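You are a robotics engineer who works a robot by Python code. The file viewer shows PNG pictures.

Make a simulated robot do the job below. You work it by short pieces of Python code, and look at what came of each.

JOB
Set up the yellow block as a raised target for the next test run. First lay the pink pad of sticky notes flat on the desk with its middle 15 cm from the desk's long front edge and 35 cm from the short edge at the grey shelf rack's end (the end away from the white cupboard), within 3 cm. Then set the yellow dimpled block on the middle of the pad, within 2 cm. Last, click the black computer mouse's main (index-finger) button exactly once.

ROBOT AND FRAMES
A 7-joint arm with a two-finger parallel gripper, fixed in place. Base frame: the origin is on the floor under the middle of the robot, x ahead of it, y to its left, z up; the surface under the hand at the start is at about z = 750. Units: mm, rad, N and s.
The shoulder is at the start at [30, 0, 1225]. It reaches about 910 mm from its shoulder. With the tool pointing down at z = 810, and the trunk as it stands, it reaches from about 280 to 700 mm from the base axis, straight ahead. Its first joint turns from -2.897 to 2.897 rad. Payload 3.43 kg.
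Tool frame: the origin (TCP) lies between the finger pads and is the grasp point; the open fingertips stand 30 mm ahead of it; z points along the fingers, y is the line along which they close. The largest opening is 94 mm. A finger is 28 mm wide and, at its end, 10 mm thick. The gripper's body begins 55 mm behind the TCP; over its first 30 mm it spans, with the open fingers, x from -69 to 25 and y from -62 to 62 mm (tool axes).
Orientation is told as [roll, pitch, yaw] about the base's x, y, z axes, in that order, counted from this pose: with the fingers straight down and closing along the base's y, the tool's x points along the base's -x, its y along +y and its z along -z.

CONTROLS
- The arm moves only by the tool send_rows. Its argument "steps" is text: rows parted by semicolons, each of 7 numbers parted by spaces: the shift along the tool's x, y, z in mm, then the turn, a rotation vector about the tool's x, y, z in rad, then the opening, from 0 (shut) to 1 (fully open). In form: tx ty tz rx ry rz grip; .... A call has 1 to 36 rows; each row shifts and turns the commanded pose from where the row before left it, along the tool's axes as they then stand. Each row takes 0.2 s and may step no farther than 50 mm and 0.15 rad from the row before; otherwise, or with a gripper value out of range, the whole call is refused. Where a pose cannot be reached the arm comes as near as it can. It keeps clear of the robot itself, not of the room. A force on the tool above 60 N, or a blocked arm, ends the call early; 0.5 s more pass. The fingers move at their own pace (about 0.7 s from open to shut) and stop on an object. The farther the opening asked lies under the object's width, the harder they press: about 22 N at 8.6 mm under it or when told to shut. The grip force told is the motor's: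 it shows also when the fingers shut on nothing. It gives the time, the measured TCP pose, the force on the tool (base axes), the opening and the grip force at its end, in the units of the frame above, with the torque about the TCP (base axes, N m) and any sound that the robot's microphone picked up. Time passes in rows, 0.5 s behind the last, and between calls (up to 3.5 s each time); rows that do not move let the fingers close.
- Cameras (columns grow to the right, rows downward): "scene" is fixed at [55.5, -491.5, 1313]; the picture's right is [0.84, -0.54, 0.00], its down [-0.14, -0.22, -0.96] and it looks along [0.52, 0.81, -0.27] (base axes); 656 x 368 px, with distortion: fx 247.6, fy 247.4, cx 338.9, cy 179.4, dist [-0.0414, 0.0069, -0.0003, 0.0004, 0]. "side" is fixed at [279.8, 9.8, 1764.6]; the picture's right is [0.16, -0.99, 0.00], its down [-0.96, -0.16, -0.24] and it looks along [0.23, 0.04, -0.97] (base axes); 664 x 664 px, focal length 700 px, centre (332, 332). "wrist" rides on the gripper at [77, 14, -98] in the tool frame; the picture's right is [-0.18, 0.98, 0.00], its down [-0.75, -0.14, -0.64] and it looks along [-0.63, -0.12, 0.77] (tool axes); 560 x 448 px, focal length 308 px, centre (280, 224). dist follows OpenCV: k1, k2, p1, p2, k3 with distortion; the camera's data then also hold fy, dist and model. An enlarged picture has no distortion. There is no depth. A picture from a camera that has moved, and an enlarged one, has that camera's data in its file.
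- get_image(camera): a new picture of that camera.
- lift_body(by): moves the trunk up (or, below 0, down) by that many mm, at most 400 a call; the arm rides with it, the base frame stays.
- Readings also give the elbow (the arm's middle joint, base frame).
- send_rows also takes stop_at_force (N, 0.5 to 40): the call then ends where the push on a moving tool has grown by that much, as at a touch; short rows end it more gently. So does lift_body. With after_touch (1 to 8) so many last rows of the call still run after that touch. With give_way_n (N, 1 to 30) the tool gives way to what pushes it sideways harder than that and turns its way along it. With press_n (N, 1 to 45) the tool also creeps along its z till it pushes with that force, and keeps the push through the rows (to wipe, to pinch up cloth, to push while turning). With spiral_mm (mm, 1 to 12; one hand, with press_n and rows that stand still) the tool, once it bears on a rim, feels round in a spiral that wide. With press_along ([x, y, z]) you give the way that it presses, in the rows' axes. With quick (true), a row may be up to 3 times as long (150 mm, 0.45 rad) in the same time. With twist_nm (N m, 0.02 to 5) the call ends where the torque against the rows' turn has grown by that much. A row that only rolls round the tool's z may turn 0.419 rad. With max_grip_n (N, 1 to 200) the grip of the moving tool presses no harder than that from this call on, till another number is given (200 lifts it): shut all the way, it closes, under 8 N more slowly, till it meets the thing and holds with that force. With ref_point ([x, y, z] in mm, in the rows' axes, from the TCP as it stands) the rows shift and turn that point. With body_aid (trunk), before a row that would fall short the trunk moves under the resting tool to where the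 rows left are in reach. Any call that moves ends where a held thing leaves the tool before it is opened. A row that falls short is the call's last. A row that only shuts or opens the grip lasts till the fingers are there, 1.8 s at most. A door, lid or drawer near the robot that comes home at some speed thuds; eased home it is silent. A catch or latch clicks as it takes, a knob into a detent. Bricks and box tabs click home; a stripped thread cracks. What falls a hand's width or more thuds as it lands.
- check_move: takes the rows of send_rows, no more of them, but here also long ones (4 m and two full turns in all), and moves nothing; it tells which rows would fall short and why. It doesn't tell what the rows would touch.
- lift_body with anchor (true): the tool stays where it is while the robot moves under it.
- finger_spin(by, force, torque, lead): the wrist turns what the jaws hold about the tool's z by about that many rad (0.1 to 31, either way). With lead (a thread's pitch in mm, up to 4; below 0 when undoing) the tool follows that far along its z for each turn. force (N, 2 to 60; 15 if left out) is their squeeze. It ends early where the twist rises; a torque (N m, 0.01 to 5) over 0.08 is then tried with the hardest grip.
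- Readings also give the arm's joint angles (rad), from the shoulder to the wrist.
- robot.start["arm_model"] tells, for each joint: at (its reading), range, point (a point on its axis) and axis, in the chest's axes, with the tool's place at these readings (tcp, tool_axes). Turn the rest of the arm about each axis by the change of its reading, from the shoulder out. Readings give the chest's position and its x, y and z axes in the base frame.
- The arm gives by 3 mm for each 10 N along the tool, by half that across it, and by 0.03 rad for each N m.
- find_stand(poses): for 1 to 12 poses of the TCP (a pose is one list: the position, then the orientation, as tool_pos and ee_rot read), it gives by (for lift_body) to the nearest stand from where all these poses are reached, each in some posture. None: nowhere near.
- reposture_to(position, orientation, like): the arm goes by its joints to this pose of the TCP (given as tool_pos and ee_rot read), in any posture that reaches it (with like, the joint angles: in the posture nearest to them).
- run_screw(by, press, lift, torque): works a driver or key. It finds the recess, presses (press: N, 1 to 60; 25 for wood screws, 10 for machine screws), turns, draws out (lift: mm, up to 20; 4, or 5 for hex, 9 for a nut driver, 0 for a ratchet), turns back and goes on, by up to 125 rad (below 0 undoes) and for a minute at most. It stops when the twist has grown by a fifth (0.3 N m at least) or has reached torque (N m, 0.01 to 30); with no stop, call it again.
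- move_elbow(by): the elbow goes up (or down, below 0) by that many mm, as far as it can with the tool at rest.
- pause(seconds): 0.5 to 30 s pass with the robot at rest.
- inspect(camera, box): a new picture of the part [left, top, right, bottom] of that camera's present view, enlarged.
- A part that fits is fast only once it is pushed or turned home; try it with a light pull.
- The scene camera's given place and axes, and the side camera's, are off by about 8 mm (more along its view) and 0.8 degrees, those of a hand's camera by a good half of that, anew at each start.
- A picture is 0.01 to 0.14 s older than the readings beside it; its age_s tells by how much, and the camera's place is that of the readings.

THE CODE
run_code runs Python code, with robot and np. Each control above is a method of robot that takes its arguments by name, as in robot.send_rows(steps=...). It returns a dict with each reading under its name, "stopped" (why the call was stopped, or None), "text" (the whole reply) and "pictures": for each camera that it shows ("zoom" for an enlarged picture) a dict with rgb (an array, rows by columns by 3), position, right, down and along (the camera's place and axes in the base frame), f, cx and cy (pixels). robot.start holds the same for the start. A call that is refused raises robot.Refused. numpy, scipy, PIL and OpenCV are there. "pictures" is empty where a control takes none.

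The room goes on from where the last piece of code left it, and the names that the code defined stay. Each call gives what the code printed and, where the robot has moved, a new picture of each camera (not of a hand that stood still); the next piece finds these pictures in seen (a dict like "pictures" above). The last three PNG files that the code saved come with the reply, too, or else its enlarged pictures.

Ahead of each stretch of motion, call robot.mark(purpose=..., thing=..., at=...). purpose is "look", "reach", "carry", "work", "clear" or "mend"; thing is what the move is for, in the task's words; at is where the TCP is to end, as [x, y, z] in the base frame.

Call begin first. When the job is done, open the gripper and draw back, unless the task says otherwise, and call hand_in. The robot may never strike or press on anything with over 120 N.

Request:
begin()

```text
The code runs in /workdir/runs/start0.
t: 0.0
tool_pos: [353.3, 224.0, 1070.0]
ee_rot: [0.001, 0.002, 0.001]
wrist_force: [-0.3, 0.6, -0.7]
ft_torque: [-0.02, 0.0, 0.0]
grip_width: 93.9
finger_force: 0.0
joint angles: [-0.773, 0.429, -0.195, 2.164, 0.152, 0.56, 0.468]
elbow: [166.1, 124.7, 1540.4]
trunk travel left (down, up): [-234.0, 356.0]
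chest position: [-1.0, 0.6, 1225.0]
chest axes: [[1.0, -0.0002, -0.0002], [0.0002, 1.0, -0.0001], [0.0002, 0.0001, 1.0]]
at 0 s; pictures: scene, wrist, side
```

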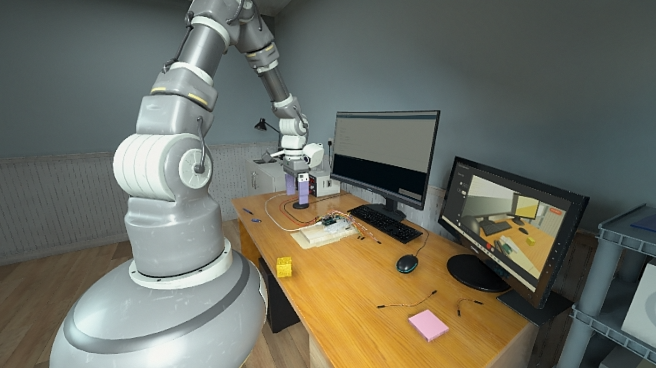

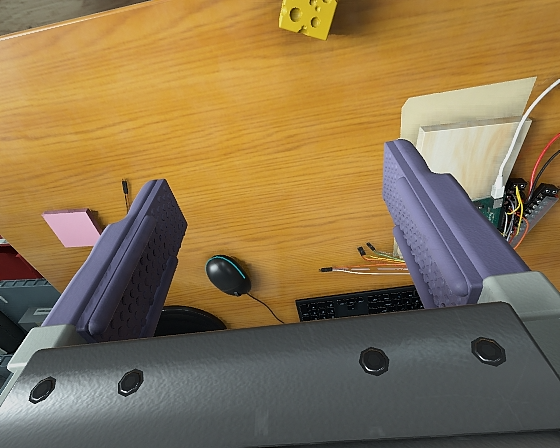

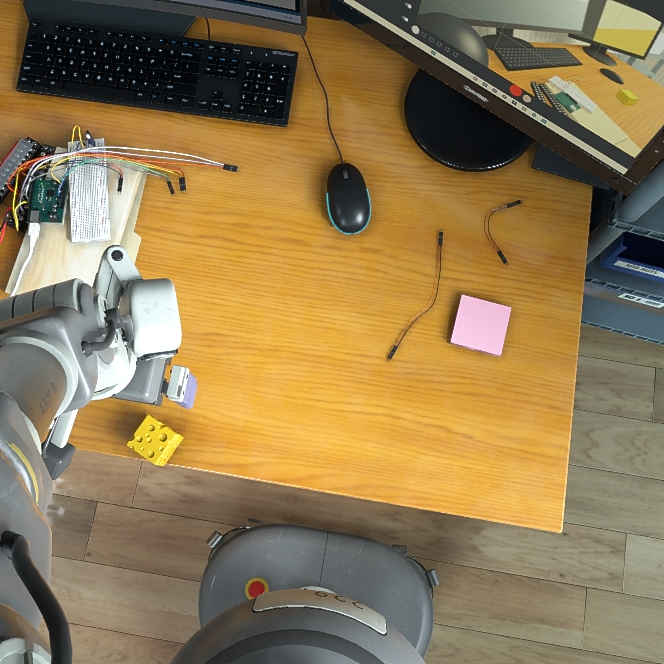

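```python
print(robot.start.keys())
for k,v in robot.start.items():
    if k not in('pictures',): print(k, v)
for c,p in robot.start['pictures'].items():
    print(c,{k:(v if k!='rgb' else v.shape) for k,v in p.items()})
r1=robot.inspect(camera='side',box=[425,270,535,380])
r2=robot.inspect(camera='side',box=[100,385,210,495])
r3=robot.inspect(camera='side',box=[293,140,403,250])
for r in (r1,r2,r3):
    print(r['text']); print({k:(v if k!='rgb' else v.shape) for k,v in r['pictures']['zoom'].items()})
```

```text
dict_keys(['stopped', 'text', 't', 'tool_pos', 'ee_rot', 'wrist_force', 'ft_torque', 'grip_width', 'finger_force', 'joint angles', 'elbow', 'trunk travel left (down, up)', 'chest position', 'chest axes', 'pictures', 'arm_model'])
stopped None
text t: 0.0
tool_pos: [353.3, 224.0, 1070.0]
ee_rot: [0.001, 0.002, 0.001]
wrist_force: [-0.3, 0.6, -0.7]
ft_torque: [-0.02, 0.0, 0.0]
grip_width: 93.9
finger_force: 0.0
joint angles: [-0.773, 0.429, -0.195, 2.164, 0.152, 0.56, 0.468]
elbow: [166.1, 124.7, 1540.4]
trunk travel left (down, up): [-234.0, 356.0]
chest position: [-1.0, 0.6, 1225.0]
chest axes: [[1.0, -0.0002, -0.0002], [0.0002, 1.0, -0.0001], [0.0002, 0.0001, 1.0]]
t 0.0
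tool_pos [353.3, 224.0, 1070.0]
ee_rot [0.001, 0.002, 0.001]
wrist_force [-0.3, 0.6, -0.7]
ft_torque [-0.02, 0.0, 0.0]
grip_width 93.9
finger_force 0.0
joint angles [-0.773, 0.429, -0.195, 2.164, 0.152, 0.56, 0.468]
elbow [166.1, 124.7, 1540.4]
trunk travel left (down, up) [-234.0, 356.0]
chest position [-1.0, 0.6, 1225.0]
chest axes [[1.0, -0.0002, -0.0002], [0.0002, 1.0, -0.0001], [0.0002, 0.0001, 1.0]]
arm_model {'at': [-0.77336, 0.42918, -0.19548, 2.16351, 0.15097, 0.56112, 0.4674], 'range': [[-2.86234, 2.86234], [-1.46608, 2.05949], [-2.56563, 2.56563], [0.03491, 2.56563], [-2.86234, 2.86234], [-2.00713, 2.00713], [-3.00197, 3.00197]], 'point': [[29.8, -0.1, -165.4], [29.8, -0.1, 0.2], [62.3, 31.6, 99.6], [167.2, 123.8, 316.0], [243.8, 168.7, 244.7], [352.5, 223.4, 51.3], [352.6, 223.4, -18.7]], 'axis': [[0.0002, 0.0001, -1.0], [-0.6985, 0.7156, 0.0], [0.2976, 0.2906, 0.9094], [-0.5589, 0.8253, -0.0808], [0.4758, 0.2394, -0.8464], [-0.4504, 0.8928, -0.0007], [0.0009, -0.0003, -1.0]], 'slides': [False, False, False, False, False, False, False], 'tcp': [352.7, 223.3, -153.7], 'tool_axes': [[-1.0, 0.0002, -0.0009], [0.0002, 1.0, -0.0003], [0.0009, -0.0003, -1.0]]}
scene {'position': array([  55.5, -491.5, 1313. ]), 'right': array([ 0.8431, -0.5377,  0.    ]), 'down': array([-0.143 , -0.2242, -0.964 ]), 'along': array([ 0.5183,  0.8128, -0.266 ]), 'f': 247.6, 'cx': 338.9, 'cy': 179.4, 'fy': 247.4, 'dist': array([-0.0414,  0.0069, -0.0003,  0.0004,  0.    ]), 'model': 'radial', 'age_s': 0.063, 'rgb': (368, 656, 3)}
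wrist {'position': array([ 276.3,  238.5, 1169.2]), 'right': array([ 1.836e-01,  9.830e-01, -9.000e-04]), 'down': array([ 0.753, -0.14 ,  0.643]), 'along': array([ 0.6319, -0.1188, -0.7659]), 'f': 308.2, 'cx': 280.0, 'cy': 224.0, 'age_s': 0.032, 'rgb': (448, 560, 3)}
side {'position': array([ 279.8,    9.8, 1764.6]), 'right': array([ 0.1644, -0.9864,  0.    ]), 'down': array([-0.9581, -0.1597, -0.2376]), 'along': array([ 0.2344,  0.0391, -0.9714]), 'f': 699.6, 'cx': 332.0, 'cy': 332.0, 'age_s': 0.05, 'rgb': (664, 664, 3)}
6.04 times; it has an f, cx and cy of its own
{'position': array([ 279.8,    9.8, 1764.6]), 'right': array([ 0.1644, -0.9864,  0.    ]), 'down': array([-0.9581, -0.1597, -0.2376]), 'along': array([ 0.2344,  0.0391, -0.9714]), 'f': 4222.8, 'cx': -561.4, 'cy': 374.3, 'age_s': 0.05, 'rgb': (664, 664, 3)}
6.04 times; it has an f, cx and cy of its own
{'position': array([ 279.8,    9.8, 1764.6]), 'right': array([ 0.1644, -0.9864,  0.    ]), 'down': array([-0.9581, -0.1597, -0.2376]), 'along': array([ 0.2344,  0.0391, -0.9714]), 'f': 4222.8, 'cx': 1400.4, 'cy': -319.9, 'age_s': 0.05, 'rgb': (664, 664, 3)}
6.04 times; it has an f, cx and cy of its own
{'position': array([ 279.8,    9.8, 1764.6]), 'right': array([ 0.1644, -0.9864,  0.    ]), 'down': array([-0.9581, -0.1597, -0.2376]), 'along': array([ 0.2344,  0.0391, -0.9714]), 'f': 4222.8, 'cx': 235.4, 'cy': 1159.0, 'age_s': 0.05, 'rgb': (664, 664, 3)}
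at 0 s; pictures: 002_zoom.png, 003_zoom.png, 004_zoom.png
```

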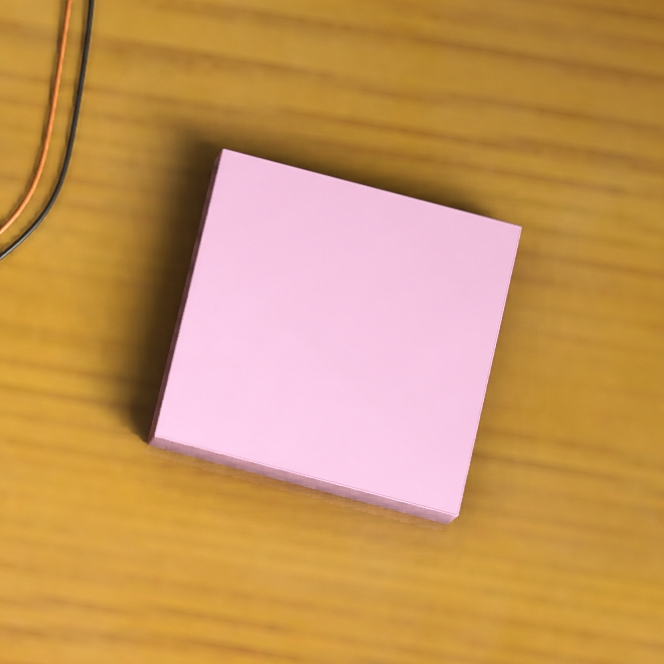

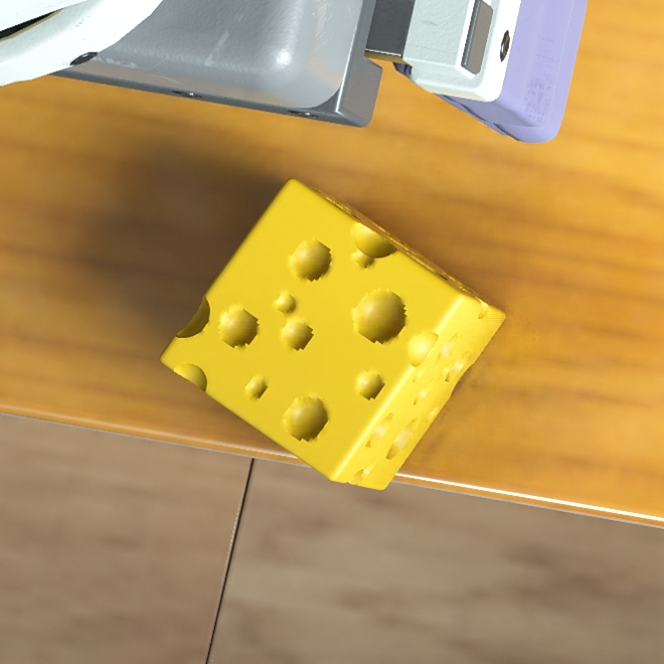

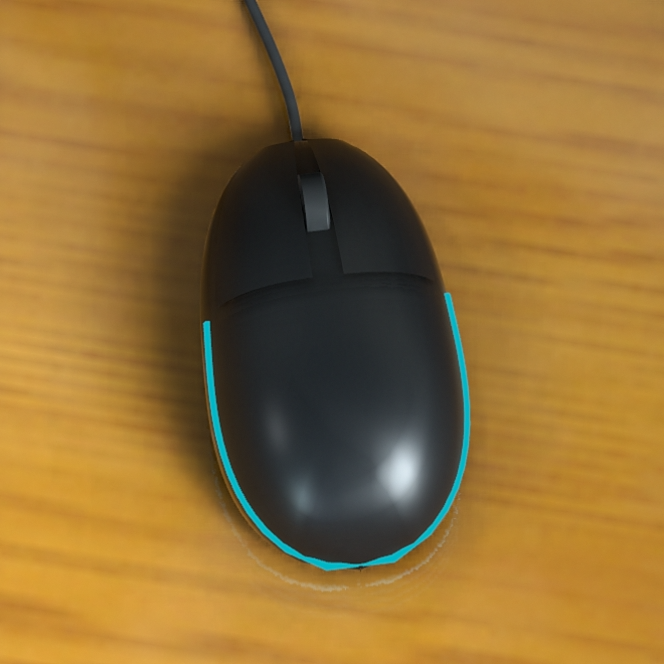

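```python
Z={}
Z['side_pad'],Z['side_blk'],Z['side_mouse']=[r['pictures']['zoom'] for r in (r1,r2,r3)]
def zoom(name,cam,box):
    r=robot.inspect(camera=cam,box=box); Z[name]=r['pictures']['zoom']; print(name,r['text'],Z[name]['rgb'].shape); return Z[name]
zoom('sc_pad','scene',[385,295,485,352])
zoom('sc_blk','scene',[235,240,335,297])
zoom('sc_mouse','scene',[360,235,460,292])
```

```text
sc_pad 6.07 times; it has an f, cx and cy of its own (373, 656, 3)
sc_blk 6.34 times; it has an f, cx and cy of its own (373, 656, 3)
sc_mouse 6.33 times; it has an f, cx and cy of its own (373, 656, 3)
at 0 s; pictures: 005_zoom.png, 006_zoom.png, 007_zoom.png
```

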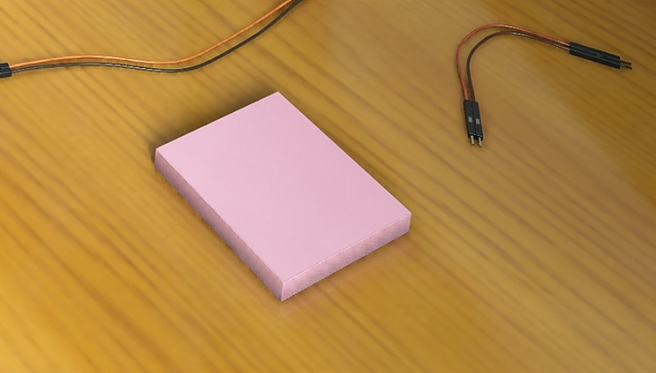

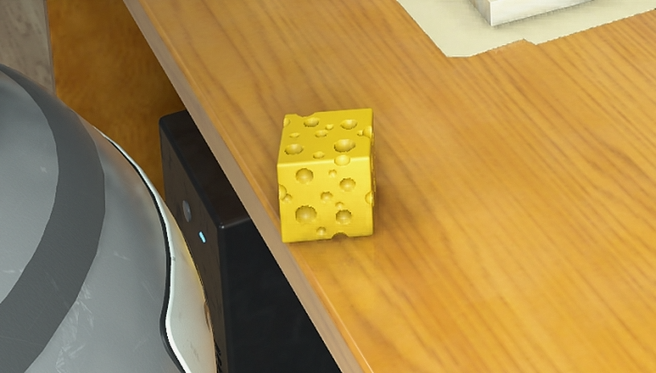

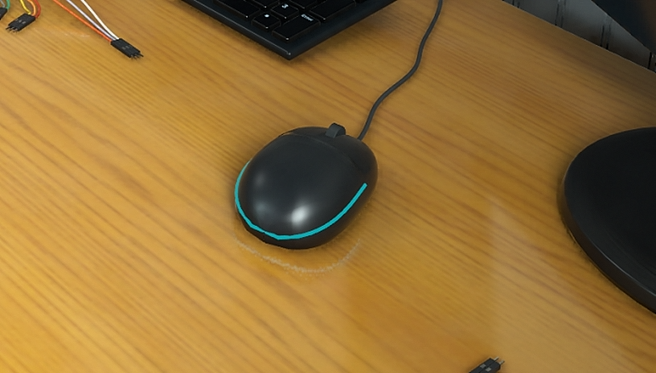

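```python
zoom('w_pad','wrist',[20,185,130,273])
zoom('w_blk','wrist',[255,0,365,88])
zoom('w_mouse','wrist',[175,235,285,323])
```

```text
w_pad 5.09 times; it has an f, cx and cy of its own (448, 560, 3)
w_blk 5.09 times; it has an f, cx and cy of its own (448, 560, 3)
w_mouse 5.09 times; it has an f, cx and cy of its own (448, 560, 3)
at 0 s; pictures: 008_zoom.png, 009_zoom.png, 010_zoom.png
```

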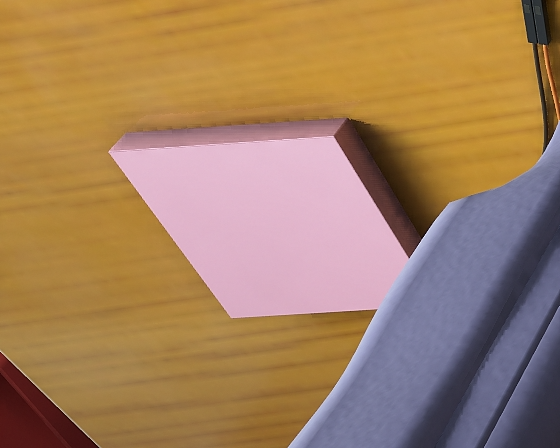

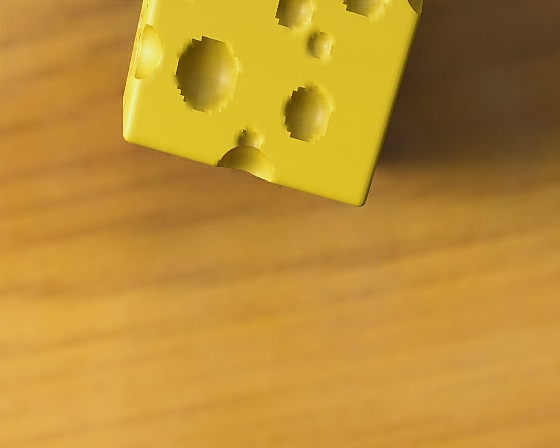

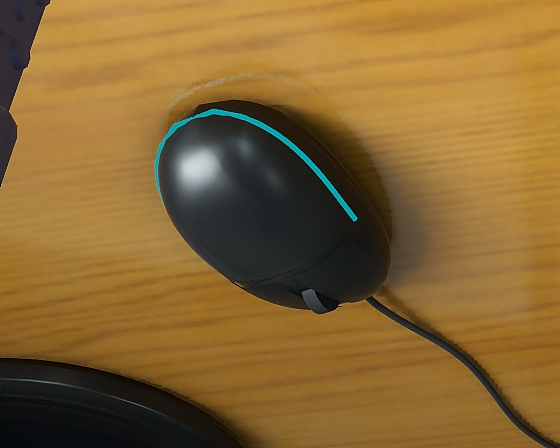

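```python
import cv2
from PIL import Image
from scipy.spatial.transform import Rotation as Rot
np.set_printoptions(precision=1,suppress=True)
S=robot.start['pictures']
def ray(p,u,v):
    if 'dist' in p and p.get('dist') is not None:
        K=np.array([[p['f'],0,p['cx']],[0,p['fy'],p['cy']],[0,0,1]])
        x,y=cv2.undistortPoints(np.array([[[u,v]]],float),K,np.array(p['dist']))[0,0]
    else:
        x=(u-p['cx'])/p['f']; y=(v-p['cy'])/p['f']
    d=p['along']+x*p['right']+y*p['down']
    return np.array(p['position'],float),d/np.linalg.norm(d)
def onz(p,u,v,z):
    o,d=ray(p,u,v); return o+d*(z-o[2])/d[2]
def tri(obs):
    A=np.zeros((3,3));b=np.zeros(3);R=[]
    for p,u,v in obs:
        o,d=ray(p,u,v);M=np.eye(3)-np.outer(d,d);A+=M;b+=M@o;R.append((o,M))
    X=np.linalg.solve(A,b)
    return X,np.array([np.linalg.norm(M@(X-o)) for o,M in R])
def proj(p,X):
    d=np.array(X)-p['position'];z=d@p['along']
    return np.array([p['cx']+p['f']*(d@p['right'])/z,p['cy']+p['f']*(d@p['down'])/z])
print({k:v for k,v in Z['sc_pad'].items() if k!='rgb'})
print('pad top')
for a,b,c in [((223,149),(278,92),None),((521,227),(411,213),(231,318)),((459,516),(283,282),(109,152)),((155,436),(156,149),(334,136))]:
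    obs=[(Z['side_pad'],*a),(Z['sc_pad'],*b)]+([(Z['w_pad'],*c)] if c else [])
    print(tri(obs),[onz(*o,762) for o in obs])
print('block top')
for a,b,c in [((292,178),(372,108),(364,207)),((464,293),(370,156),(124,140)),((333,481),(278,164),None),((160,360),(285,114),None)]:
    obs=[(Z['side_blk'],*a),(Z['sc_blk'],*b)]+([(Z['w_blk'],*c)] if c else [])
    print(tri(obs),[onz(*o,800) for o in obs])
for uv in [(562,532),(593,190),(200,469),(75,447)]:
    print(uv,onz(S['side'],*uv,750))
zoom('side_corner','side',[490,460,600,570])
zoom('side_edgeR','side',[540,150,650,260])
zoom('sc_cornerFar','scene',[480,290,600,358])
```

```text
{'position': array([  55.5, -491.5, 1313. ]), 'right': array([ 0.8, -0.5,  0. ]), 'down': array([-0.1, -0.2, -1. ]), 'along': array([ 0.5,  0.8, -0.3]), 'f': 1502.9, 'cx': -270.8, 'cy': -710.0, 'age_s': 0.063}
pad top
(array([ 611.3, -130.5,  741.9]), array([6.7, 6.7])) [array([ 610.3, -132. ,  762. ]), array([ 584.9, -140.7,  762. ])]
(array([ 592.2, -211.7,  762.5]), array([11. , 11. ,  8.1])) [array([ 602.5, -206.9,  762. ]), array([ 577.5, -214.6,  762. ]), array([ 595.4, -224.2,  762. ])]
(array([ 517. , -204.1,  762.8]), array([11.1, 10.6,  7.6])) [array([ 527.5, -199.7,  762. ]), array([ 504.1, -206.5,  762. ]), array([ 519. , -216.1,  762. ])]
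(array([ 525.2, -129.2,  761.7]), array([10.9, 10.5,  7.5])) [array([ 535.2, -124.5,  762. ]), array([ 511.4, -132.7,  762. ]), array([ 526.6, -139. ,  762. ])]
block top
(array([346.9, 279.4, 793.2]), array([9.1, 8.2, 4.2])) [array([355.4, 279.3, 800. ]), array([335.1, 271.1, 800. ]), array([344.3, 274.8, 800. ])]
(array([326.6, 233. , 796.2]), array([10.2,  7.8,  5.1])) [array([336.3, 234.8, 800. ]), array([316.7, 228.2, 800. ]), array([323.8, 228.6, 800. ])]
(array([283.3, 260.1, 789.5]), array([7.6, 7.6])) [array([290.4, 254.8, 800. ]), array([271.9, 248.2, 800. ])]
(array([303.2, 305.4, 789. ]), array([7.9, 7.9])) [array([310.2, 299.4, 800. ]), array([291. , 292.1, 800. ])]
(562, 532) [ 294.  -313.2  750. ]
(593, 190) [ 818.5 -316.   750. ]
(200, 469) [295.5 203.1 750. ]
(75, 447) [296.4 386.5 750. ]
side_corner 6.04 times; it has an f, cx and cy of its own (664, 664, 3)
side_edgeR 6.04 times; it has an f, cx and cy of its own (664, 664, 3)
sc_cornerFar 4.93 times; it has an f, cx and cy of its own (373, 656, 3)
at 0 s; pictures: 011_zoom.png, 012_zoom.png, 013_zoom.png
```

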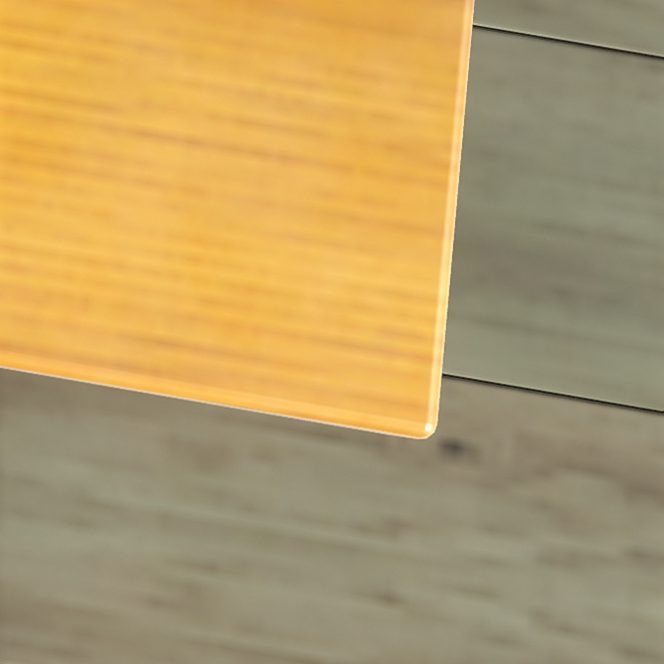

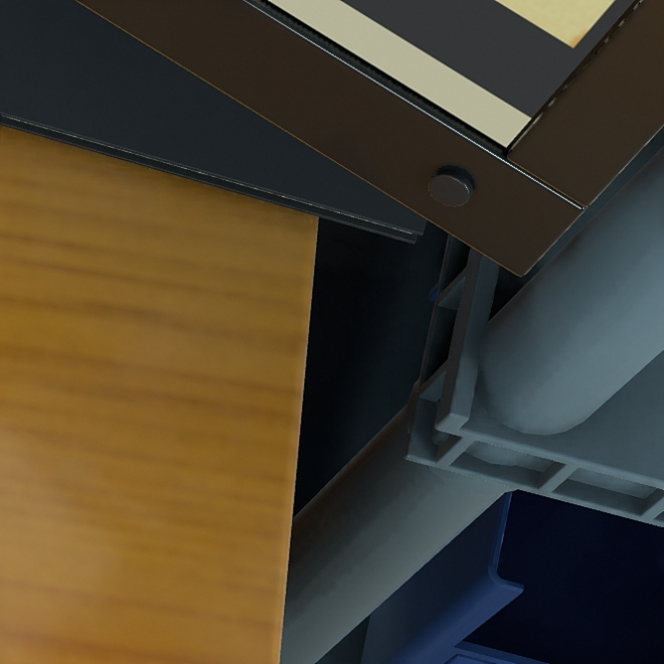

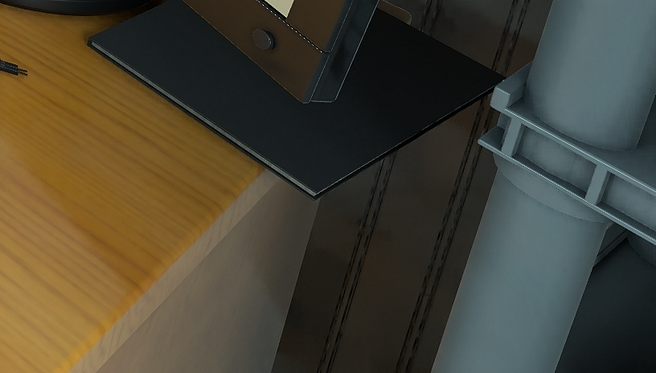

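```python
zoom('side_grip','side',[110,320,220,430])
zoom('sc_grip','scene',[245,140,355,202])
zoom('w_full','wrist',[100,100,460,388])
T=np.array(robot.start['tool_pos'])
for nm in ['side_grip','sc_grip','w_full']:
    print(nm)
    for sy in (-1,1):
        for dx in (-14,14):
            for yy in (47,57):
                print(sy,dx,yy,proj(Z[nm],T+[dx,sy*yy,-30]))
```

```text
side_grip 6.04 times; it has an f, cx and cy of its own (664, 664, 3)
sc_grip 5.92 times; it has an f, cx and cy of its own (373, 656, 3)
w_full 1.56 times; it has an f, cx and cy of its own (448, 560, 3)
side_grip
-1 -14 47 [435.7 588.1]
-1 -14 57 [492.7 597.7]
-1 14 47 [470.4 428.5]
-1 14 57 [526.9 437.9]
1 -14 47 [-97.6 498.4]
1 -14 57 [-154.   488.9]
1 14 47 [-58.3 340.4]
1 14 57 [-114.2  331.1]
sc_grip
-1 -14 47 [329.6 376.3]
-1 -14 57 [337.5 382.1]
-1 14 47 [378.4 366.1]
-1 14 57 [386.7 371.8]
1 -14 47 [262.3 326.7]
1 -14 57 [255.8 322. ]
1 14 47 [307.9 318.3]
1 14 57 [301.1 313.7]
w_full
-1 -14 47 [119.9 104.2]
-1 -14 57 [ 89.2 109.5]
-1 14 47 [152.3 175.5]
-1 14 57 [124.6 179.7]
1 -14 47 [435.   50.1]
1 -14 57 [471.7  43.8]
1 14 47 [433.2 132.9]
1 14 57 [465.5 128. ]
at 0 s; pictures: 014_zoom.png, 015_zoom.png, 016_zoom.png
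```

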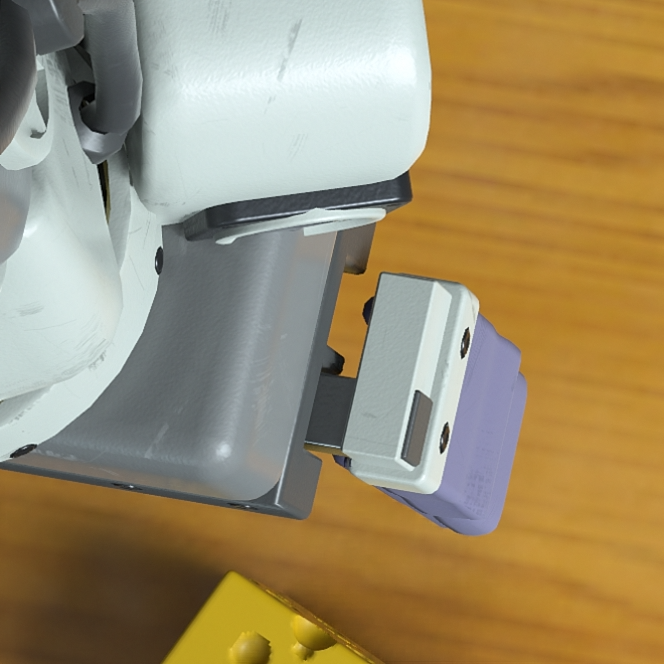

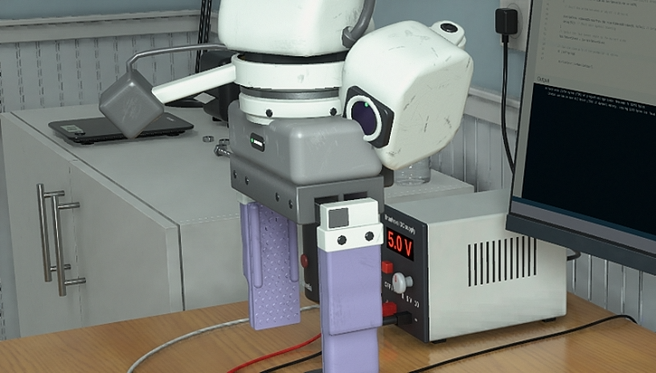

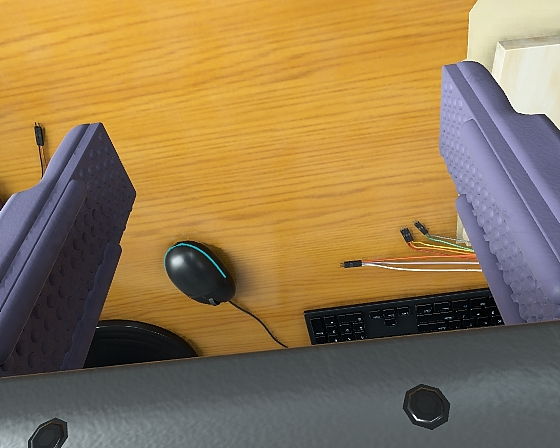

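```python
zoom('sc_tips','scene',[250,160,350,217])
zoom('w_tipL','wrist',[110,160,220,248])
zoom('w_tipR','wrist',[350,125,460,213])
for nm in ['sc_tips','w_tipL','w_tipR']:
    print(nm)
    for sy in (-1,1):
        for dx in (-14,14):
            for yy in (47,57):
                print(sy,dx,yy,proj(Z[nm],T+[dx,sy*yy,-30]))
```

```text
sc_tips 6.50 times; it has an f, cx and cy of its own (373, 656, 3)
w_tipL 5.09 times; it has an f, cx and cy of its own (448, 560, 3)
w_tipR 5.09 times; it has an f, cx and cy of its own (448, 560, 3)
sc_tips
-1 -14 47 [329.1 279.9]
-1 -14 57 [337.9 286.3]
-1 14 47 [382.7 268.8]
-1 14 57 [391.9 275. ]
1 -14 47 [255.3 225.5]
1 -14 57 [248.2 220.3]
1 14 47 [305.3 216.3]
1 14 57 [297.9 211.3]
w_tipL
-1 -14 47 [341.6  35.5]
-1 -14 57 [241.1  52.8]
-1 14 47 [447.5 268.9]
-1 14 57 [357.  282.6]
1 -14 47 [1372.9 -141.6]
1 -14 57 [1492.8 -162.2]
1 14 47 [1367.   129.4]
1 14 57 [1472.8  113.3]
w_tipR
-1 -14 47 [-880.3  213.7]
-1 -14 57 [-980.8  231. ]
-1 14 47 [-774.4  447.1]
-1 14 57 [-864.9  460.8]
1 -14 47 [151.   36.6]
1 -14 57 [270.9  16. ]
1 14 47 [145.1 307.6]
1 14 57 [250.9 291.5]
at 0 s; pictures: 017_zoom.png, 018_zoom.png, 019_zoom.png
```

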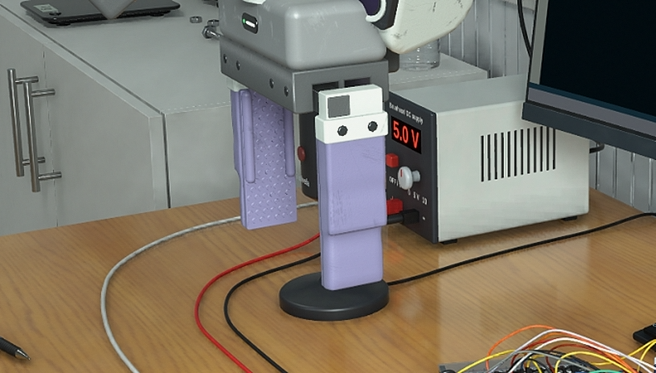

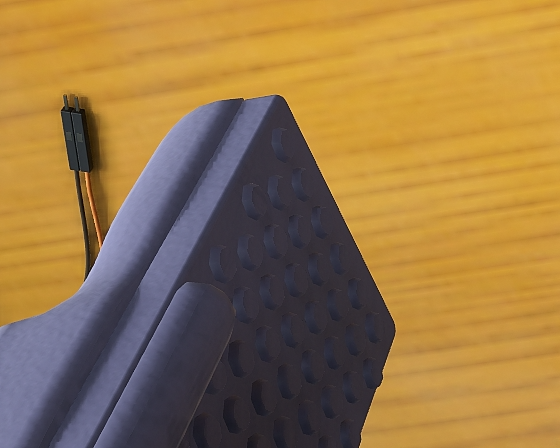

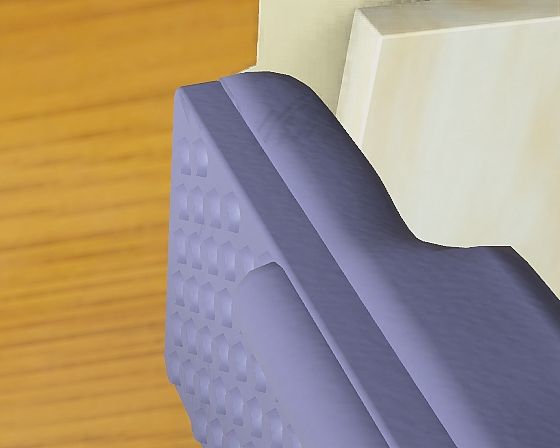

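```python
zoom('side_k','side',[155,80,305,230])
zoom('sc_k','scene',[335,205,435,262])
zoom('w_k','wrist',[285,225,395,313])
```

```text
side_k 4.43 times; it has an f, cx and cy of its own (664, 664, 3)
sc_k 6.43 times; it has an f, cx and cy of its own (373, 656, 3)
w_k 5.09 times; it has an f, cx and cy of its own (448, 560, 3)
at 0 s; pictures: 020_zoom.png, 021_zoom.png, 022_zoom.png
```

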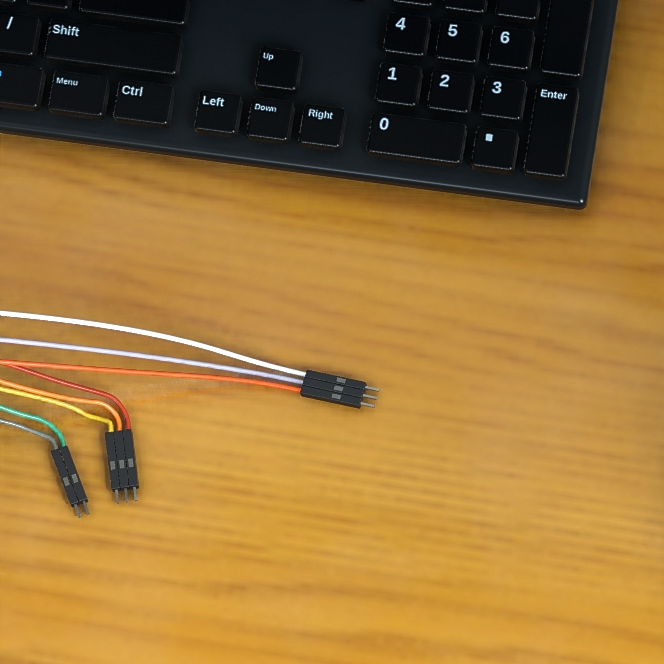

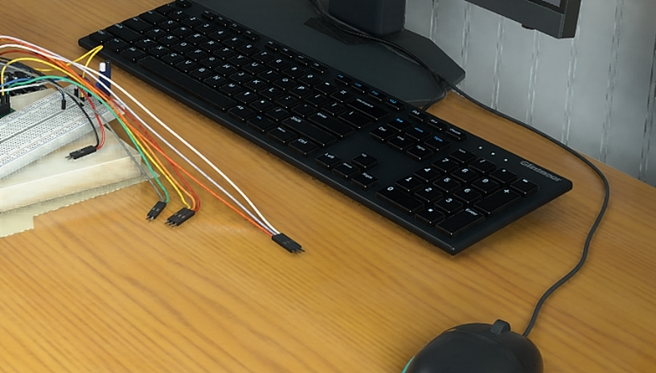

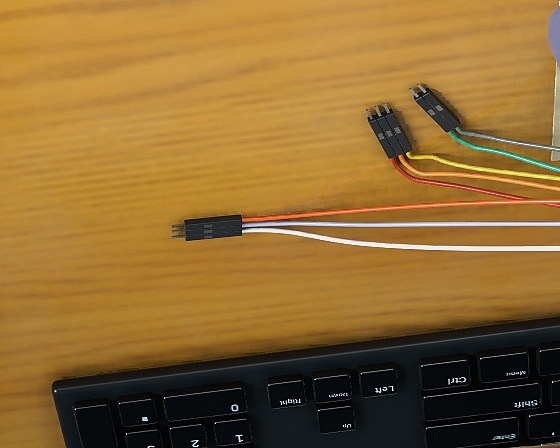

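```python
zoom('side_w','side',[365,190,545,370])
zoom('sc_w','scene',[370,270,490,338])
zoom('w_w','wrist',[70,150,180,238])
```

```text
side_w 3.69 times; it has an f, cx and cy of its own (664, 664, 3)
sc_w 5.15 times; it has an f, cx and cy of its own (373, 656, 3)
w_w 5.09 times; it has an f, cx and cy of its own (448, 560, 3)
at 0 s; pictures: 023_zoom.png, 024_zoom.png, 025_zoom.png
```

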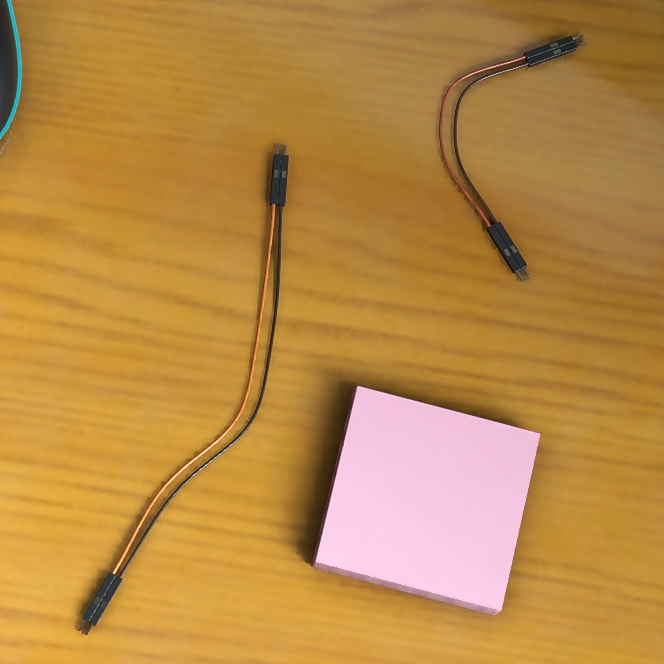

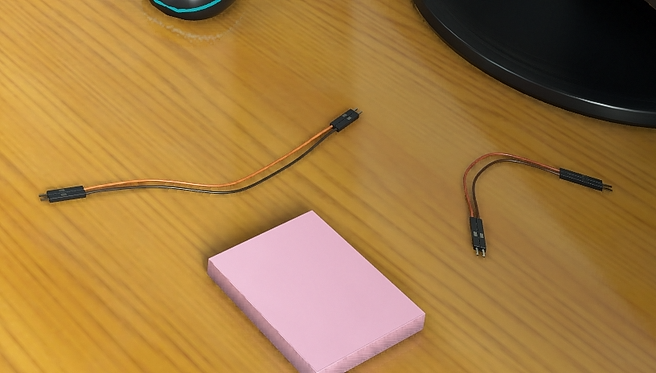

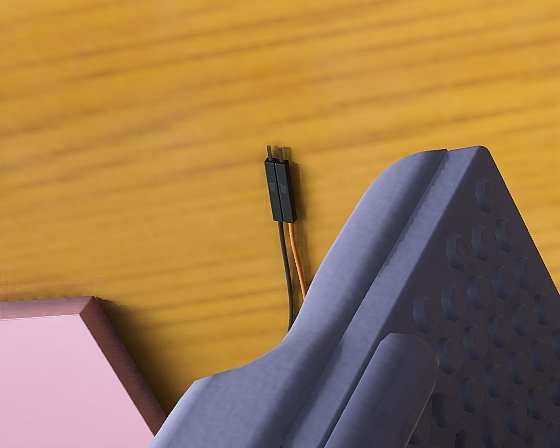

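```python
from scipy.optimize import least_squares
def camof(n): return 'side' if n.startswith('side') else 'scene' if n.startswith('sc') else 'wrist'
def corr(p,e):
    M=np.array([p['right'],p['down'],p['along']]).T
    M2=M@Rot.from_rotvec(e[3:]).as_matrix()
    q=dict(p);q['position']=p['position']+M@e[:3];q['right'],q['down'],q['along']=M2.T
    return q
L={
'padFL':[('side_pad',223,149),('sc_pad',278,92)],
'padFR':[('side_pad',521.5,227),('sc_pad',411,213),('w_pad',231,318)],
'padNR':[('side_pad',459,516),('sc_pad',283,282),('w_pad',109,152)],
'padNL':[('side_pad',155,436),('sc_pad',156,149),('w_pad',334,136)],
'padNRb':[('side_pad',450,523),('sc_pad',281,301),('w_pad',126,133)],
'padNLb':[('side_pad',149,443),('sc_pad',155,168),('w_pad',346,118)],
'blkA':[('side_blk',292,178),('sc_blk',372,108),('w_blk',364,207)],
'blkB':[('side_blk',464,293),('sc_blk',370,156),('w_blk',124,140)],
'blkC':[('side_blk',333,481),('sc_blk',278,164)],
'blkD':[('side_blk',160,360),('sc_blk',285,114)],
'dimp1':[('side_blk',380,316),('sc_blk',344,145),('w_blk',208,74)],
'dimp2':[('side_blk',310,260),('sc_blk',349,123.5),('w_blk',309,113)],
'c1':[('side_k',339,389),('sc_k',289,243),('w_k',208,229)],
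'c2':[('side_k',122,464),('sc_k',179,216),('w_k',387,128)],
'c3':[('side_k',71,480),('sc_k',156,210),('w_k',435,109)],
'kb':[('side_k',582,203),('sc_k',453,249),('w_k',57,386)],
'w1':[('side_w',101,602),('sc_w',63,193),('w_w',278,188)],
'w2':[('side_w',280,174),('sc_w',347,117)],
'w3':[('side_w',510,252),('sc_w',478,235)],
'w4':[('side_w',556,49),('sc_w',585,180)],
'cyanL':[('side_mouse',206,322),('w_mouse',355,219)],
'cyanR':[('side_mouse',448,294),('sc_mouse',366,184)],
'cable':[('side_mouse',297,140),('sc_mouse',360,139),('w_mouse',369,299)],
}
# known points: (pic, u, v, tool-frame point builder)
Kn=[('w_tipL',282,94,(-14,-47)),('w_tipL',398,329,(14,-47)),('w_tipR',176,86,(-14,47)),('w_tipR',164,362,(14,47)),
    ('sc_tips',246,231,(-14,47)),('sc_tips',298,221,(14,47)),('sc_tips',328,292,(-14,-57)),('sc_tips',384,281,(14,-57))]
groups={'desk':(['padNRb','padNLb'],0),'con':(['c1','c2','c3','w1','w2','w3','w4'],None),'pad':(['padFL','padFR','padNR','padNL'],None),'blk':(['blkA','blkB','blkC','blkD','dimp1','dimp2'],None)}
cams=['side','scene','wrist']
def fit(verbose=True,zd=(750,5)):
    global E,P,G
    names=list(L)
    X0=np.array([tri([(Z[n],u,v) for n,u,v in L[k]])[0] for k in names])
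    def unpack(x):
        return {c:x[6*i:6*i+6] for i,c in enumerate(cams)},x[18:22],x[22:25],dict(zip(names,x[25:].reshape(-1,3)))
    def res(x,show=False):
        E,g,t,P=unpack(x);r=[]
        for c in cams:
            s=0.6 if c=='wrist' else 1
            r+=list(E[c][:3]/(np.array([5,5,9])*s))+list(E[c][3:]/(0.009*s))
        C={}
        def cc(n):
            if n not in C: C[n]=corr(Z[n],E[camof(n)])
            return C[n]
        for k in names:
            for n,u,v in L[k]:
                d=proj(cc(n),P[k])-[u,v]; r+=list(d/(2.0 if k not in('cable','kb','blkA','blkB','blkC','blkD') else 4))
                if show and np.abs(d).max()>3: print('  ',k,n,d)
        for n,u,v,(dx,dy) in Kn:
            d=proj(cc(n),T+[dx+np.sign(dx)*t[0],dy+np.sign(dy)*t[1],-30+t[2]])-[u,v]; r+=list(d/(4 if n[0]=='w' else 2))
            if show: print('  tip',n,d)
        r+=list(t/np.array([0.7,1.5,1.5]))
        for i,(gn,(ks,_)) in enumerate(groups.items()):
            for k in ks: r.append((P[k][2]-g[i])/0.7)
        r.append((g[0]-zd[0])/zd[1]); r.append((g[1]-g[0]-3)/1.0)
        return np.array(r)
    x0=np.r_[np.zeros(18),750,753,762,800,0,0,0,X0.ravel()]
    s=least_squares(res,x0,x_scale='jac',loss='soft_l1',f_scale=2)
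    E,G,t,P=unpack(s.x)
    if verbose:
        res(s.x,True);print('cost',s.cost,'levels',G,'tip',t)
        for c in cams: print(c,E[c][:3],np.degrees(E[c][3:]))
        for k in names: print(k,P[k])
fit()
def CZ(n): return corr(Z[n],E[camof(n)])
sd=corr(S['side'],E['side'])
print('corner',onz(CZ('side_corner'),436,440,G[0]),onz(CZ('side_corner'),0,367,G[0]),onz(CZ('side_corner'),475,0,G[0]),onz(CZ('side_edgeR'),318,220,G[0]),onz(CZ('side_blk'),0,413,G[0]))
```

```text
cable side_mouse [-0.8 -4.6]
   cable sc_mouse [-7.5  1.8]
   cable w_mouse [-6.1 -2.5]
  tip w_tipL [ 0.2 -0.6]
  tip w_tipL [0.9 1.3]
  tip w_tipR [-1.4 -1.5]
  tip w_tipR [0.7 0.1]
  tip sc_tips [ 0.6 -1. ]
  tip sc_tips [-1.5  0.1]
  tip sc_tips [1.7 0.4]
  tip sc_tips [-0.4  0.3]
cost 12.577225721204243 levels [749.8 752.5 759.7 800.2] tip [-0.1  1.   1.1]
side [-1.2  2.  -2.4] [-0.6  0.2 -0. ]
scene [ 3.5 -0.3  0.5] [ 0.3  0.  -0.3]
wrist [ 0.9 -5.7  7.1] [-0.   0.3  0.1]
padFL [ 598.5 -136.1  759.6]
padFR [ 590.7 -211.3  759.7]
padNR [ 515.8 -203.8  759.7]
padNL [ 523.4 -128.6  759.6]
padNRb [ 515.9 -204.   749.9]
padNLb [ 523.5 -129.   749.8]
blkA [343.4 276.1 800.2]
blkB [323.8 231.3 800.2]
blkC [278.4 251.3 800.2]
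blkD [298.1 295.9 800.2]
dimp1 [316.  249.  800.2]
dimp2 [325.7 267.4 800.3]
c1 [747.1 246.2 752.5]
c2 [705.5 315.9 752.3]
c3 [697.2 332.6 752.5]
kb [830.9 173.8 756.5]
w1 [494.3 -46.7 752.5]
w2 [686.8 -93.9 752.5]
w3 [ 668.6 -192.3  752.5]
w4 [ 761.4 -201.6  752.4]
cyanL [721.5  89.3 769.9]
cyanR [739.5  29.9 769.5]
cable [781.8  75.8 759. ]
corner [ 280.3 -318.5  749.8] [ 279.9 -216.8  749.8] [ 382.2 -318.6  749.8] [ 811.1 -318.4  749.8] [280.9 345.4 749.8]
at 0 s; pictures: none, as the robot has not moved
```

```python
np.set_printoptions(precision=3,suppress=True)
padc=np.mean([P[k] for k in groups['pad'][0]],0); blkc=np.mean([P[k] for k in ['blkA','blkB','blkC','blkD']],0)
v=P['padFL']-P['padNL']+P['padFR']-P['padNR']; padyaw=np.arctan2(v[1],v[0])
v=P['blkA']-P['blkD']+P['blkB']-P['blkC']; blkyaw=np.arctan2(v[1],v[0])
print(padc,padyaw,blkc,blkyaw)
print('wire',[onz(CZ('side_w'),*uv,751) for uv in [(262,400),(240,440),(200,468)]])
poses=[[*padc[:2],781,0,0,padyaw],[430,31.5,781,0,0,0],[*blkc[:2],795,0,0,blkyaw],[430,31.5,805,0,0,0]]
for extra in ([],[[750,85,805,0,0,0.29]],[[750,85,805,0,-0.2,0.29]],[[750,85,805,0,-0.4,0.29]],[[760,85,805,0,0.2,0.29]]):
    try: print(extra,robot.find_stand(poses=[[float(a) for a in p] for p in poses+extra])['text'])
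    except Exception as e: print(e)
def enh(n,g=0.5):
    a=Z[n]['rgb'].astype(float)/255; Image.fromarray((255*np.clip(a*2.2,0,1)**g).astype(np.uint8)).save(n+'_e.png')
zoom('side_mouse2','side',[318,155,378,215]);zoom('sc_mouse2','scene',[385,250,430,276]);zoom('w_mouse2','wrist',[200,252,260,300])
enh('side_mouse2',0.8);enh('sc_mouse2',0.8);enh('w_mouse2',0.8)
```

```text
[ 557.095 -169.97   759.659] -0.09995722930125413 [310.926 263.654 800.213] -0.4134213641205501
wire [array([588.859, -99.391, 751.   ]), array([570.592, -92.765, 751.   ]), array([556.234, -78.295, 751.   ])]
[] by: -100.0
[[750, 85, 805, 0, 0, 0.29]] by: None
[[750, 85, 805, 0, -0.2, 0.29]] by: None
[[750, 85, 805, 0, -0.4, 0.29]] by: -200.0
[[760, 85, 805, 0, 0.2, 0.29]] by: None
side_mouse2 11.07 times; it has an f, cx and cy of its own (664, 664, 3)
sc_mouse2 13.89 times; it has an f, cx and cy of its own (373, 656, 3)
w_mouse2 9.33 times; it has an f, cx and cy of its own (448, 560, 3)
at 0 s; pictures: scene, wrist, side, side_mouse2_e.png, sc_mouse2_e.png, w_mouse2_e.png
```

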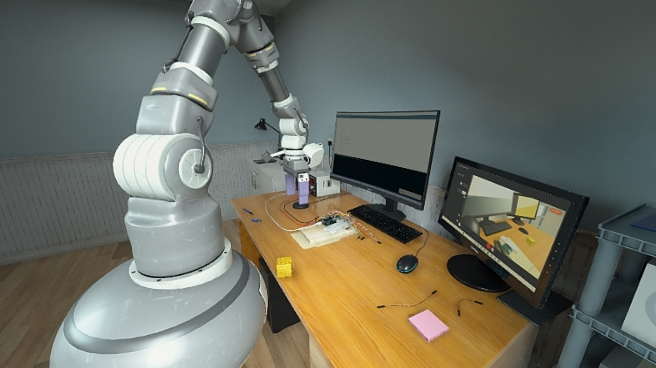

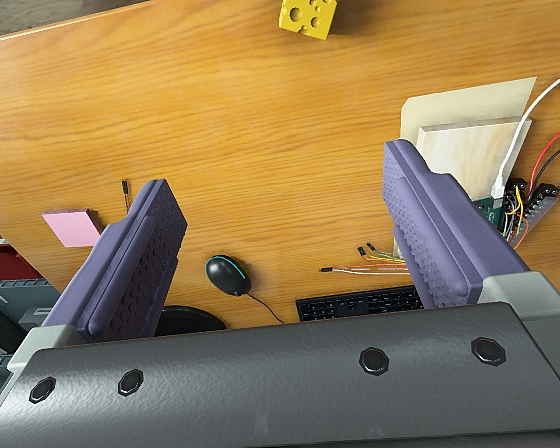

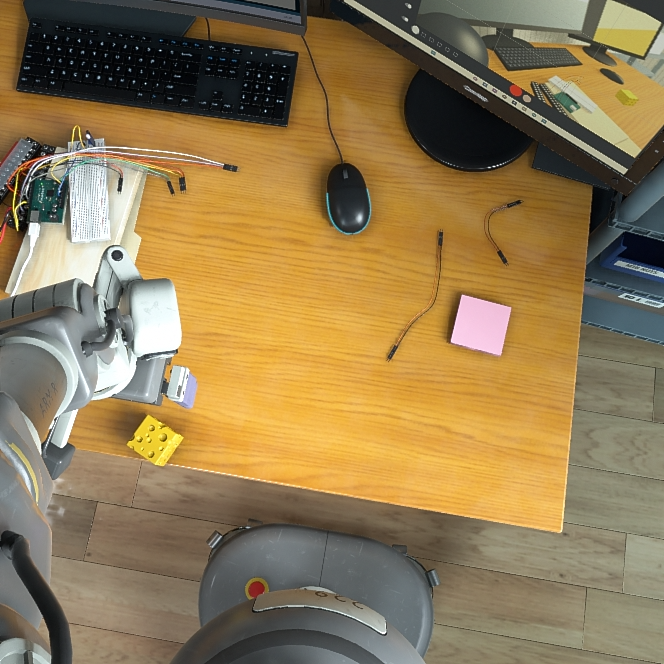

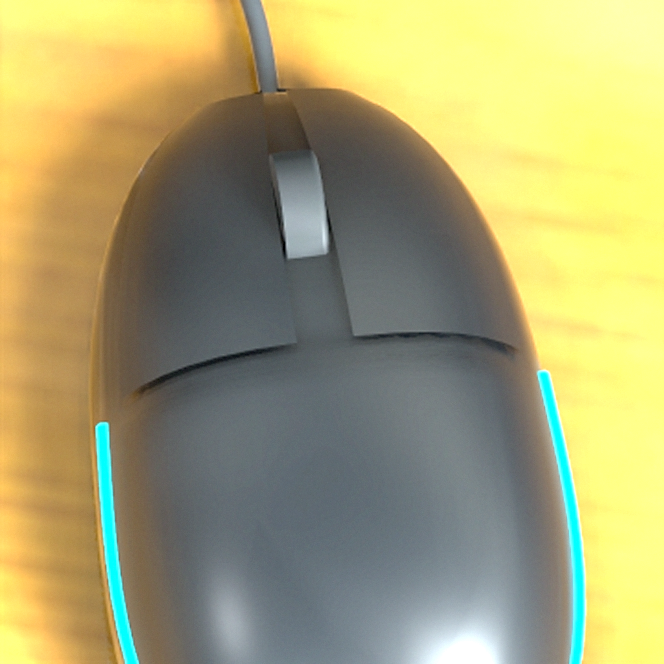

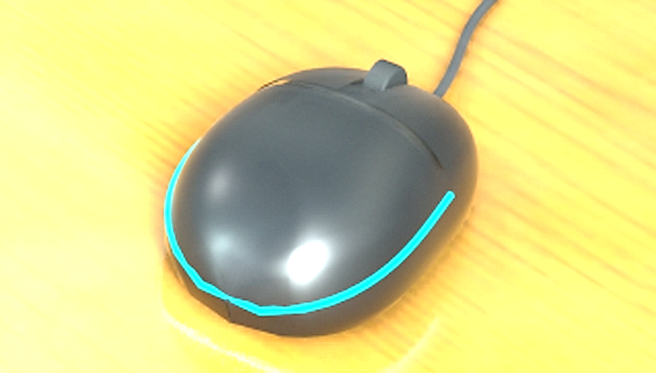

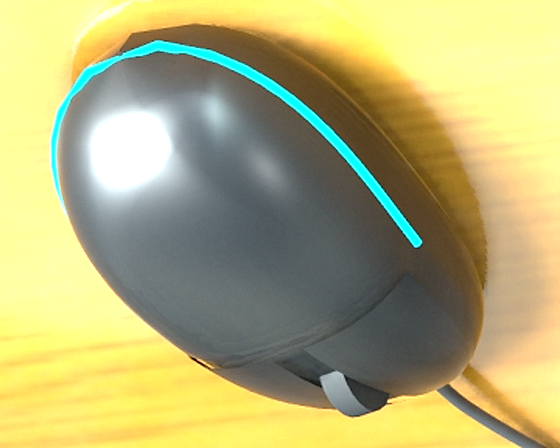

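```python
R0=np.diag([-1.,1,-1])
def Rof(rpy): return Rot.from_euler('xyz',rpy).as_matrix()@R0
def rows_from(p0,R_0,seq):
    out=[];p=np.array(p0,float);R=R_0
    for q,Rq,g in seq:
        d=R.T@(np.array(q)-p); w=Rot.from_matrix(R.T@Rq).as_rotvec()
        out.append('%.2f %.2f %.2f %.5f %.5f %.5f %.3f'%(*d,*w,g)); p=np.array(q,float);R=Rq
    return '; '.join(out)
st=robot.start
seq=[([*padc[:2],860],Rof([0,0,padyaw]),1),([*padc[:2],781],Rof([0,0,padyaw]),1),([*padc[:2],830],Rof([0,0,padyaw]),1),([430,31.5,830],Rof([0,0,0]),1),([430,31.5,781],Rof([0,0,0]),1),([430,31.5,870],Rof([0,0,0]),1),
([*blkc[:2],870],Rof([0,0,blkyaw]),1),([*blkc[:2],795],Rof([0,0,blkyaw]),1),([*blkc[:2],850],Rof([0,0,blkyaw]),1),([430,31.5,850],Rof([0,0,0]),1),([430,31.5,805],Rof([0,0,0]),1),([430,31.5,880],Rof([0,0,0]),1)]
for th in (-0.3,-0.4,-0.5):
    print(th,robot.check_move(steps=rows_from(st['tool_pos'],Rof(st['ee_rot']),seq+[([750,90,840],Rof([0,th,0.29]),0),([750,90,805],Rof([0,th,0.29]),0)]))['text'])
for p in poses+[[750,90,808,0,th,0.29] for th in (-0.2,-0.3,-0.4,-0.5,-0.6)]:
    print(np.array(p),robot.find_stand(poses=[[float(a) for a in p]])['text'])
AM=st['arm_model']
def fk(q,chest=None):
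    chest=np.array(st['chest position'] if chest is None else chest)
    R=np.eye(3);t=np.zeros(3);pts=[]
    for i in range(7):
        a=np.array(AM['axis'][i]);c=np.array(AM['point'][i]);pts.append(R@c+t+chest)
        Ri=Rot.from_rotvec(a/np.linalg.norm(a)*(q[i]-AM['at'][i])).as_matrix()
        t=R@(c-Ri@c)+t;R=R@Ri
    return R@np.array(AM['tcp'])+t+chest,R@np.array(AM['tool_axes']).T,np.array(pts)
np.set_printoptions(precision=1,suppress=True)
sm,cm,wm=CZ('side_mouse2'),CZ('sc_mouse2'),CZ('w_mouse2')
print('Lbtn rear inner',tri([(sm,297,343),(wm,305,351)]))
print('Rbtn rear inner',tri([(sm,353,335),(cm,337,90),(wm,280,362)]))
print('Lbtn rear outer',tri([(sm,135,393),(wm,402,279)]))
print('Rbtn rear outer',tri([(sm,520,350),(cm,443,168)]))
print('wheel rear L',tri([(sm,288,259),(wm,335,372)]))
print('wheel rear R',tri([(sm,329,253),(cm,383,90),(wm,321,378)]))
```

```text
-0.3 every row is in reach
-0.4 every row is in reach
-0.5 every row is in reach
[ 557.095 -169.97   781.       0.       0.      -0.1  ] by: -200.0
[430.   31.5 781.    0.    0.    0. ] by: 0.0
[310.926 263.654 795.      0.      0.     -0.413] by: 0.0
[430.   31.5 805.    0.    0.    0. ] by: 0.0
[750.    90.   808.     0.    -0.2    0.29] by: None
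[750.    90.   808.     0.    -0.3    0.29] by: -200.0
[750.    90.   808.     0.    -0.4    0.29] by: -200.0
[750.    90.   808.     0.    -0.5    0.29] by: -200.0
[750.    90.   808.     0.    -0.6    0.29] by: -200.0
Lbtn rear inner (array([730.5,  63.9, 786.8]), array([0.4, 0.4]))
Rbtn rear inner (array([729.2,  58.8, 789.4]), array([3.4, 3.3, 1. ]))
Lbtn rear outer (array([724.3,  85.3, 776.3]), array([0.3, 0.3]))
Rbtn rear outer (array([739.7,  33.8, 774.8]), array([0.2, 0.2]))
wheel rear L (array([743.9,  66.8, 782.9]), array([0.3, 0.3]))
wheel rear R (array([747.2,  62. , 780.8]), array([0.3, 0.1, 0.4]))
at 0 s; pictures: scene, wrist, side
```

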